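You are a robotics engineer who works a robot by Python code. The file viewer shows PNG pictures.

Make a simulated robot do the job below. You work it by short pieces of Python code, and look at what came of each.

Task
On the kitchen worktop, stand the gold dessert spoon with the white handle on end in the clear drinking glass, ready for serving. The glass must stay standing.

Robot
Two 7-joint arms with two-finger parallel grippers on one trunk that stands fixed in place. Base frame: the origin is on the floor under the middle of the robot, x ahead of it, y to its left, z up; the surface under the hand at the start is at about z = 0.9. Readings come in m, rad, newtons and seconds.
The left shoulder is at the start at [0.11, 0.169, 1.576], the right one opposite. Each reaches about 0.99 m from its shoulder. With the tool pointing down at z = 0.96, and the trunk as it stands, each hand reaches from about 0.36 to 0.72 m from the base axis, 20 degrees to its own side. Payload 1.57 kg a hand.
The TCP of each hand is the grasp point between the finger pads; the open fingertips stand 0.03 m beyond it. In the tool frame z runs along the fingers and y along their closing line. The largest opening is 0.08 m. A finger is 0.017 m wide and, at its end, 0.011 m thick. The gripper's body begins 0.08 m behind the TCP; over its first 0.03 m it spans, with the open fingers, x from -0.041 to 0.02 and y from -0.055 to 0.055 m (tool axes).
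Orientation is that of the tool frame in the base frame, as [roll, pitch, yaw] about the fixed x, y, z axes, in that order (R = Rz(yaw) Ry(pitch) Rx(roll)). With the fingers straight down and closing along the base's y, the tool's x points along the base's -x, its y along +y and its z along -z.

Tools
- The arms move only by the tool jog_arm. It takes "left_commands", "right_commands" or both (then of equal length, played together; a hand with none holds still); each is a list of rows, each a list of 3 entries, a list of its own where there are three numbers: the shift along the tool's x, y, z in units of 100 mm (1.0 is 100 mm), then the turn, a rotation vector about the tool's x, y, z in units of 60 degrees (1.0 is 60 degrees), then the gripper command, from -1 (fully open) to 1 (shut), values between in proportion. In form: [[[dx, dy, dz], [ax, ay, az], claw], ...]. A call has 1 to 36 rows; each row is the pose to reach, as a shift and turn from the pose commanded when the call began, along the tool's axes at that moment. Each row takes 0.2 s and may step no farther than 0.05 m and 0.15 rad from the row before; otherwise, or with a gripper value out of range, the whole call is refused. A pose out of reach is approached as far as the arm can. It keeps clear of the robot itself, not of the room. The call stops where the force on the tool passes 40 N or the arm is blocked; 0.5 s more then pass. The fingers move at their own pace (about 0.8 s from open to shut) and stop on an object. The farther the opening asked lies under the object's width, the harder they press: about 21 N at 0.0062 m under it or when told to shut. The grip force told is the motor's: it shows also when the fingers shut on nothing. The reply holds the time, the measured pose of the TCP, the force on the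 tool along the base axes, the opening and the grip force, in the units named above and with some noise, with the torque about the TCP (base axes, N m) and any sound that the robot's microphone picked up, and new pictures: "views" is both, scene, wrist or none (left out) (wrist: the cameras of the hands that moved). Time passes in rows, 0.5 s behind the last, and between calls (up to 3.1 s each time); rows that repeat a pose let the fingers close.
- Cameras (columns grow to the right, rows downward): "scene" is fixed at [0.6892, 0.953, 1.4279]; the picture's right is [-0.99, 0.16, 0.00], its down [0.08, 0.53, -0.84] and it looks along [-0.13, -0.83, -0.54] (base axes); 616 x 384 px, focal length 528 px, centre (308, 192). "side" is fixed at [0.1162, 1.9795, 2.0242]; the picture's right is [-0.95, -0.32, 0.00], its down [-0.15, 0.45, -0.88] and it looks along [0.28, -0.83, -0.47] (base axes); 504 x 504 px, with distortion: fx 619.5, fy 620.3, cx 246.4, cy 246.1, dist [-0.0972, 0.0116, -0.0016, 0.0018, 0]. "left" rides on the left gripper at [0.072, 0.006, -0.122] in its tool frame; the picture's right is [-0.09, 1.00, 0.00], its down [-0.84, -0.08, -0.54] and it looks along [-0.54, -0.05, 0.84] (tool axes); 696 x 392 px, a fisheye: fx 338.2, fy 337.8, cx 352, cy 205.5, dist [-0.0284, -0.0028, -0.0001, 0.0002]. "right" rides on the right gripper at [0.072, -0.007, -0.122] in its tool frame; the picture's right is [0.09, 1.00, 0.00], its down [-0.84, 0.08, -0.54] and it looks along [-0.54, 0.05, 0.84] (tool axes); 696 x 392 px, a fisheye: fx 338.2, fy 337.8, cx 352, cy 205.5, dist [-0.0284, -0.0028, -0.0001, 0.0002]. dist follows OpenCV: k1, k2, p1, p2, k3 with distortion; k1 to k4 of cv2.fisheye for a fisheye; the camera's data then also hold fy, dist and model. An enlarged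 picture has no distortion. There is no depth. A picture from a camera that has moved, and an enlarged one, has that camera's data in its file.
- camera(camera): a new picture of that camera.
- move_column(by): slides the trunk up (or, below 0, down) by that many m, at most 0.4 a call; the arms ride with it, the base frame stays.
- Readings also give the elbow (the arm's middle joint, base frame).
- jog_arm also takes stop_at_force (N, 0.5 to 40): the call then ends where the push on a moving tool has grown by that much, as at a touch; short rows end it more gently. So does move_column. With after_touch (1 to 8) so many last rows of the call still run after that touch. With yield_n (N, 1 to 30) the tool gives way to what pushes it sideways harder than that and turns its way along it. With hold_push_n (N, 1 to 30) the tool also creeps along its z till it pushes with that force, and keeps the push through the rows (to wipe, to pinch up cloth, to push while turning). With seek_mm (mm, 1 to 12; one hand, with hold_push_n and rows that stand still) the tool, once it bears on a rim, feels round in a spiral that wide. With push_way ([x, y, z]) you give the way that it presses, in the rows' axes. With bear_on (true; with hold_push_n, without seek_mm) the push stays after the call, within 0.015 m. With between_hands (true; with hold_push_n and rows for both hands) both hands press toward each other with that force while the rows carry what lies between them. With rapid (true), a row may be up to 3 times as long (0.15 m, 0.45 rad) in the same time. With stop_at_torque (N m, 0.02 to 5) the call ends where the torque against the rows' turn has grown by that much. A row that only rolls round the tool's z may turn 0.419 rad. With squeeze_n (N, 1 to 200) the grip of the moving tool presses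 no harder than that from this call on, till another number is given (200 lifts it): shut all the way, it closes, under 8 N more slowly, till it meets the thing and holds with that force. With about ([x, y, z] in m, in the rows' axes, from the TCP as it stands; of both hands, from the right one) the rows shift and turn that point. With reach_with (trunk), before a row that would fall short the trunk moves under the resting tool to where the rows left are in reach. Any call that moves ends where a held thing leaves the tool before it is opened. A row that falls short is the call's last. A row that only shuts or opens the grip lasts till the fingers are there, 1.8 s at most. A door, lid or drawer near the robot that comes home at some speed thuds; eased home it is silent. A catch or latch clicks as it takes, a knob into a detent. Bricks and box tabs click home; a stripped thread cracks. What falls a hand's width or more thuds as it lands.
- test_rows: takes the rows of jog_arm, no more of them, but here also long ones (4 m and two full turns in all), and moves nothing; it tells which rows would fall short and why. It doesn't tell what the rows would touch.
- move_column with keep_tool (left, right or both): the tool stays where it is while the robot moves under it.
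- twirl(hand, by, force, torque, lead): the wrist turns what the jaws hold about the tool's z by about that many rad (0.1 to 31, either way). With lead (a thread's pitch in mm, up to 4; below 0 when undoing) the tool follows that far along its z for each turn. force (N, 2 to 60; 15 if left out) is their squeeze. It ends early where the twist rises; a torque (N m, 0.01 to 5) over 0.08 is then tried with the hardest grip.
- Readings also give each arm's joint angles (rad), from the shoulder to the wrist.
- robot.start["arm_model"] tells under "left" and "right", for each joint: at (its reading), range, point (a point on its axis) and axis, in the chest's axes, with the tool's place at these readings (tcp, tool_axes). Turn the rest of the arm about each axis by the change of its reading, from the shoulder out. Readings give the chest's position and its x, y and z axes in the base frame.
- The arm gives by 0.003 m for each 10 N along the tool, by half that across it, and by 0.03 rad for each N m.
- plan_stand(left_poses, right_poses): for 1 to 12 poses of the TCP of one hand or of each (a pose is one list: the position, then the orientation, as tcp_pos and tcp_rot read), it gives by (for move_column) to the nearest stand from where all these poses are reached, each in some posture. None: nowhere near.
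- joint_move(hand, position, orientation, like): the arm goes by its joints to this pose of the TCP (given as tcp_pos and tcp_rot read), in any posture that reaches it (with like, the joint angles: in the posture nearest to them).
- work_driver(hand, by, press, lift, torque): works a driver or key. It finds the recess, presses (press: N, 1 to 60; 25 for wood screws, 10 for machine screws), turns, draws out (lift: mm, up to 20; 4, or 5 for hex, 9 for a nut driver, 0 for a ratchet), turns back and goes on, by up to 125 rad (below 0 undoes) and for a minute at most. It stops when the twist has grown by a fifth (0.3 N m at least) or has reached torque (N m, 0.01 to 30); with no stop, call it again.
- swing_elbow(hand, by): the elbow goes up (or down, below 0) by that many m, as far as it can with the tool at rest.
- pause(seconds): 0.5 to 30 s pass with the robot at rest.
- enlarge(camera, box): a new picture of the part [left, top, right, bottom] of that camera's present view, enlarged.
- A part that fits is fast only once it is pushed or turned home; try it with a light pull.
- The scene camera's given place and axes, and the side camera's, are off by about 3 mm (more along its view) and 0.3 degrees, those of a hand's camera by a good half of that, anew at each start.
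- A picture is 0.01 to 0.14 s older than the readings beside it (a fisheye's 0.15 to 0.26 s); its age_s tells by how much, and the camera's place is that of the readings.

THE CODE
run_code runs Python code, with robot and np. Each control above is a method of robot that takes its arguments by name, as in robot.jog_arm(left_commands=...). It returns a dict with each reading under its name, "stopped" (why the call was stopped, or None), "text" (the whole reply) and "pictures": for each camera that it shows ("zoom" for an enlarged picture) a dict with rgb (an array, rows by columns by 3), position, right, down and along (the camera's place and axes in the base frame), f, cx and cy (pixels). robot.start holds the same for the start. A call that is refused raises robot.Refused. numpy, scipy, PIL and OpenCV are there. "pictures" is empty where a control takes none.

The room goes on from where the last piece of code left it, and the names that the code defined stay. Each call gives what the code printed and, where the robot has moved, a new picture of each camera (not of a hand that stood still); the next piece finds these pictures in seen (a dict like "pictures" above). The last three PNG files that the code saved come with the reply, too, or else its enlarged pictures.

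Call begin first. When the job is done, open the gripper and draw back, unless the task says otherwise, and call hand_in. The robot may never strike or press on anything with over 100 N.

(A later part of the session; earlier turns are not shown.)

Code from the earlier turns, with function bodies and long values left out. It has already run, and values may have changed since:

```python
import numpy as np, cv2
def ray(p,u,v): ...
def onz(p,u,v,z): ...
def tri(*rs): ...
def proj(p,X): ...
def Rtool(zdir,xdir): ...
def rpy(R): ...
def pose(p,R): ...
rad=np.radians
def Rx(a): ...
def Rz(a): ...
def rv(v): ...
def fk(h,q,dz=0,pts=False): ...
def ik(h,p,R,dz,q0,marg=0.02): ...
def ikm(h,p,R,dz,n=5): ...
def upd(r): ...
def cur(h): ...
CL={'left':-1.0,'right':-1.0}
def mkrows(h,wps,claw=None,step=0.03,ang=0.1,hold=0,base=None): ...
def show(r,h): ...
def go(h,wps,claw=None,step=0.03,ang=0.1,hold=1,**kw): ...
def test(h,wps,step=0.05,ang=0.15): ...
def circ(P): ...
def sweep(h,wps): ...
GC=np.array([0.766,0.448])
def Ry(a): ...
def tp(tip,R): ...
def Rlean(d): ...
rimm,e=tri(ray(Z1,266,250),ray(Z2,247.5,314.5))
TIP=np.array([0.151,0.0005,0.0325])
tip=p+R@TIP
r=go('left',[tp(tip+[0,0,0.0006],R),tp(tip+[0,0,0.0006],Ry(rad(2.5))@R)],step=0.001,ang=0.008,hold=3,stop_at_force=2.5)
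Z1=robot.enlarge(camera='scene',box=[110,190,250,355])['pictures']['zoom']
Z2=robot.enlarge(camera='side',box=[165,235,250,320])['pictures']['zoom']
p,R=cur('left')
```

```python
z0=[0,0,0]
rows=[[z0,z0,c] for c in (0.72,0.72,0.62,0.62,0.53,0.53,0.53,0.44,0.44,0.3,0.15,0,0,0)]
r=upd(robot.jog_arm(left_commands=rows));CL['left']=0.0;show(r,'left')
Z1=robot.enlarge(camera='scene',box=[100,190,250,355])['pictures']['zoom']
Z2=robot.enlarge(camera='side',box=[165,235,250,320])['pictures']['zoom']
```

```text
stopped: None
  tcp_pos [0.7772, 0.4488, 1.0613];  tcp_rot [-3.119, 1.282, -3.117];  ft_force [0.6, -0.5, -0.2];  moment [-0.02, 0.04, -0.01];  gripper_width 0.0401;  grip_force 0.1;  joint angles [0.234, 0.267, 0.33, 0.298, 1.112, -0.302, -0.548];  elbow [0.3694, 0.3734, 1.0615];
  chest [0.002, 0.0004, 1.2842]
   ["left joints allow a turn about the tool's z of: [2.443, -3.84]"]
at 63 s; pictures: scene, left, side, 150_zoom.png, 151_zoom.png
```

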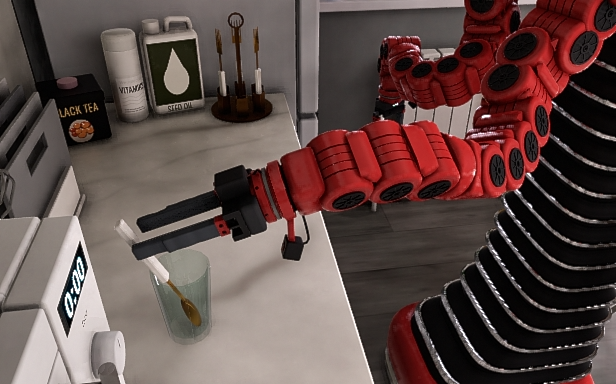

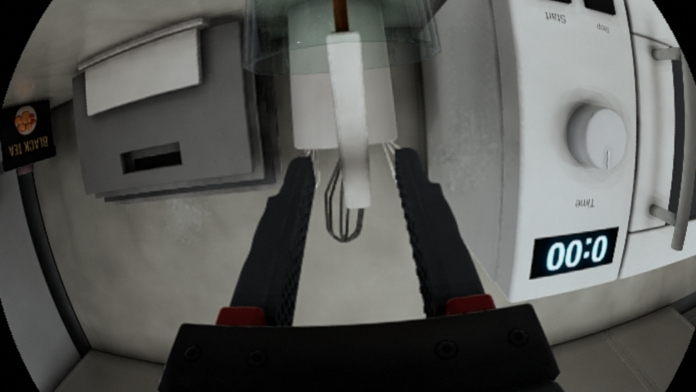

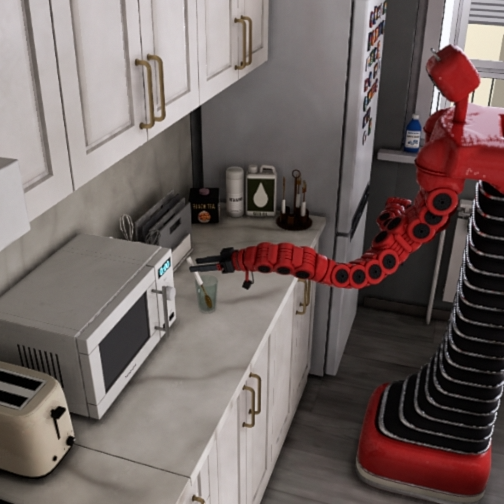

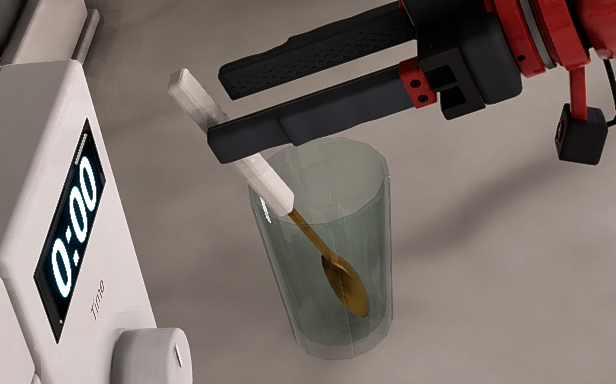

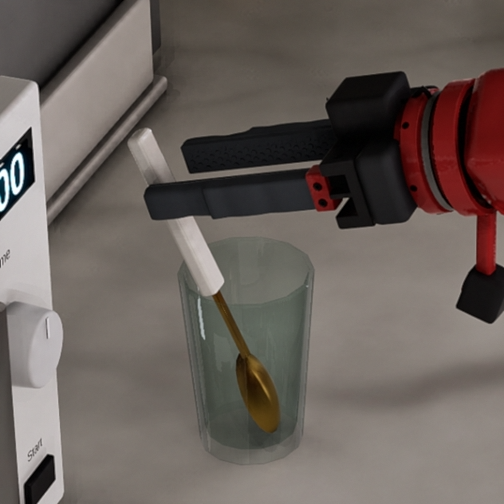

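```python
p,R=cur('left')
w=[(p-0.06*R[:,2]+[0,0,0.005],R),([0.64,0.44,1.13],R)]
t=test('left',w,step=0.02)
if 'every row' in t['text']:
    r=go('left',w,step=0.01,hold=1,stop_at_force=8)
    r=upd(robot.jog_arm(left_commands=[[z0,z0,-1]]*3));CL['left']=-1.0
    Za=robot.enlarge(camera='scene',box=[100,190,250,355])['pictures']['zoom']
    r=upd(robot.pause(seconds=8));show(r,'left')
    Z1=robot.enlarge(camera='scene',box=[100,190,250,355])['pictures']['zoom']
    Z2=robot.enlarge(camera='side',box=[165,235,250,320])['pictures']['zoom']
```

```text
9 every row is in reach
stopped: None
  tcp_pos [0.641, 0.439, 1.1312];  tcp_rot [-3.121, 1.282, -3.119];  ft_force [-0.2, -0.3, 0.5];  moment [0.0, -0.01, 0.01];  gripper_width 0.0401;  grip_force 0.0;  joint angles [0.586, 0.197, 0.443, 0.497, 1.318, -0.367, -0.08];  elbow [0.2438, 0.4244, 1.0852];
  chest [0.0015, 0.0007, 1.2848]
   ["left joints allow a turn about the tool's z of: [2.793, -4.014]"]
stopped: None
  tcp_pos [0.6405, 0.4402, 1.1308];  tcp_rot [-3.119, 1.28, -3.117];  ft_force [-0.1, -0.4, -0.6];  moment [0.0, -0.05, 0.03];  gripper_width 0.0797;  grip_force 0.0;  joint angles [0.592, 0.197, 0.443, 0.499, 1.321, -0.368, -0.079];  elbow [0.2438, 0.4244, 1.0852];
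  chest [0.0016, 0.0007, 1.2848]
at 79 s; pictures: scene, left, side, 156_zoom.png, 158_zoom.png, 159_zoom.png
```

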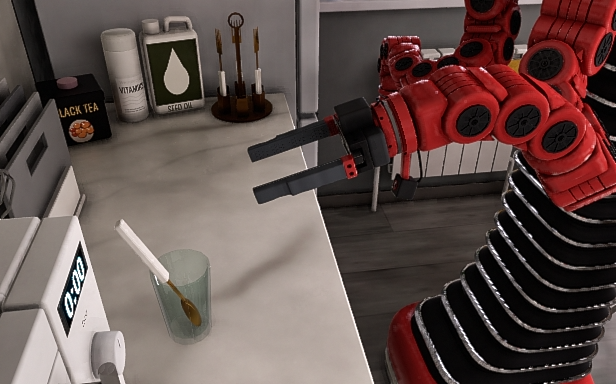

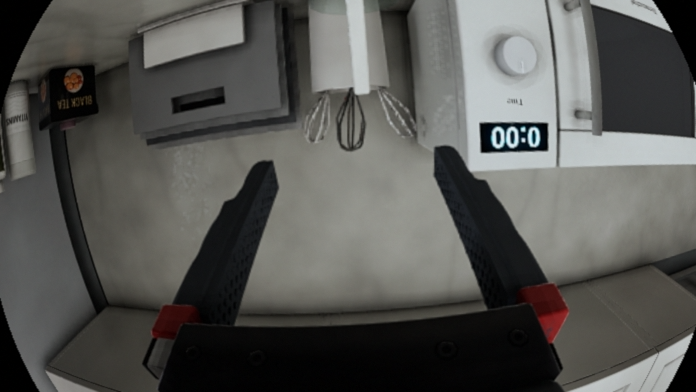

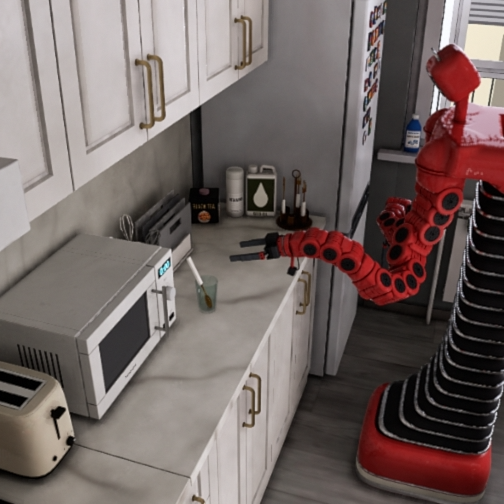

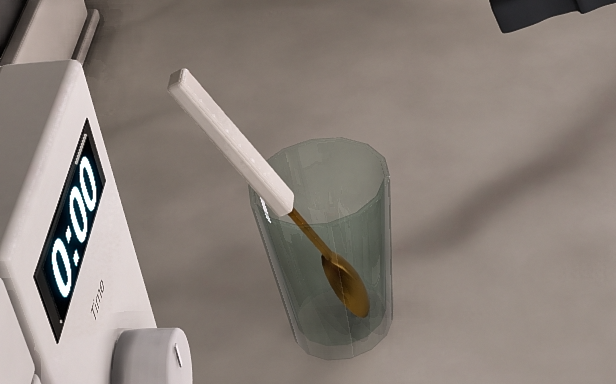

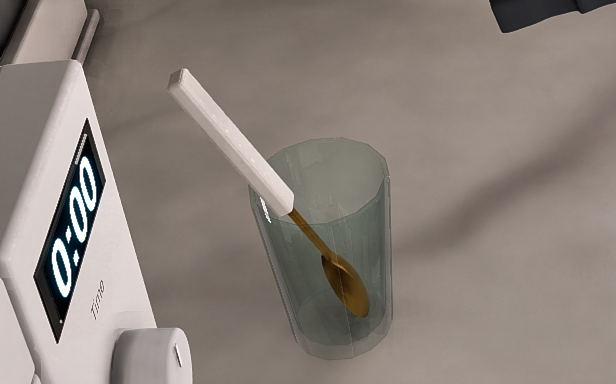

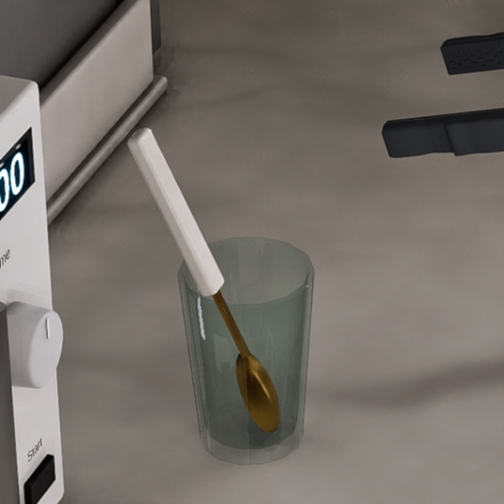

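```python
a,e1=tri(ray(Z1,363,316),ray(Z2,272,432));b,e2=tri(ray(Z1,177,80),ray(Z2,139,135))
print('tip',a,e1,'top',b,e2,'len',np.linalg.norm(b-a),'lean',np.degrees(np.arccos((b-a)[2]/np.linalg.norm(b-a))))
print('rim now',tri(ray(Z1,319,181),ray(Z2,246,270)),'before',rimm)
Zs=robot.enlarge(camera='scene',box=[190,5,295,130])
```

```text
tip [0.7559 0.4474 0.9053] [0.0013, 0.0013] top [0.8226 0.4558 1.0834] [0.0013, 0.0013] len 0.19036972876273925 lean 20.690643278637225
rim now (array([0.7668, 0.4499, 1.0082]), [0.0015, 0.0015]) before [0.7658 0.4529 1.0092]
at 79 s; pictures: 161_zoom.png
```

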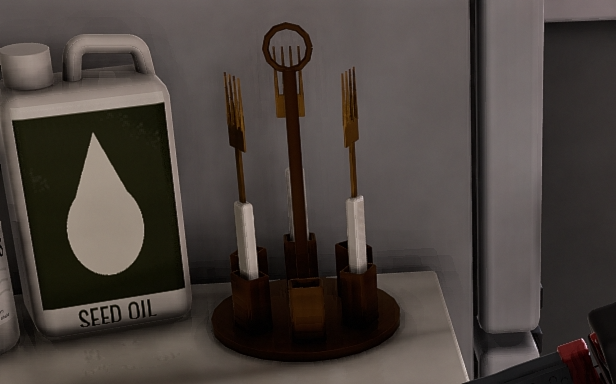

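Request:
hand_in()

```text
Handed in.
```

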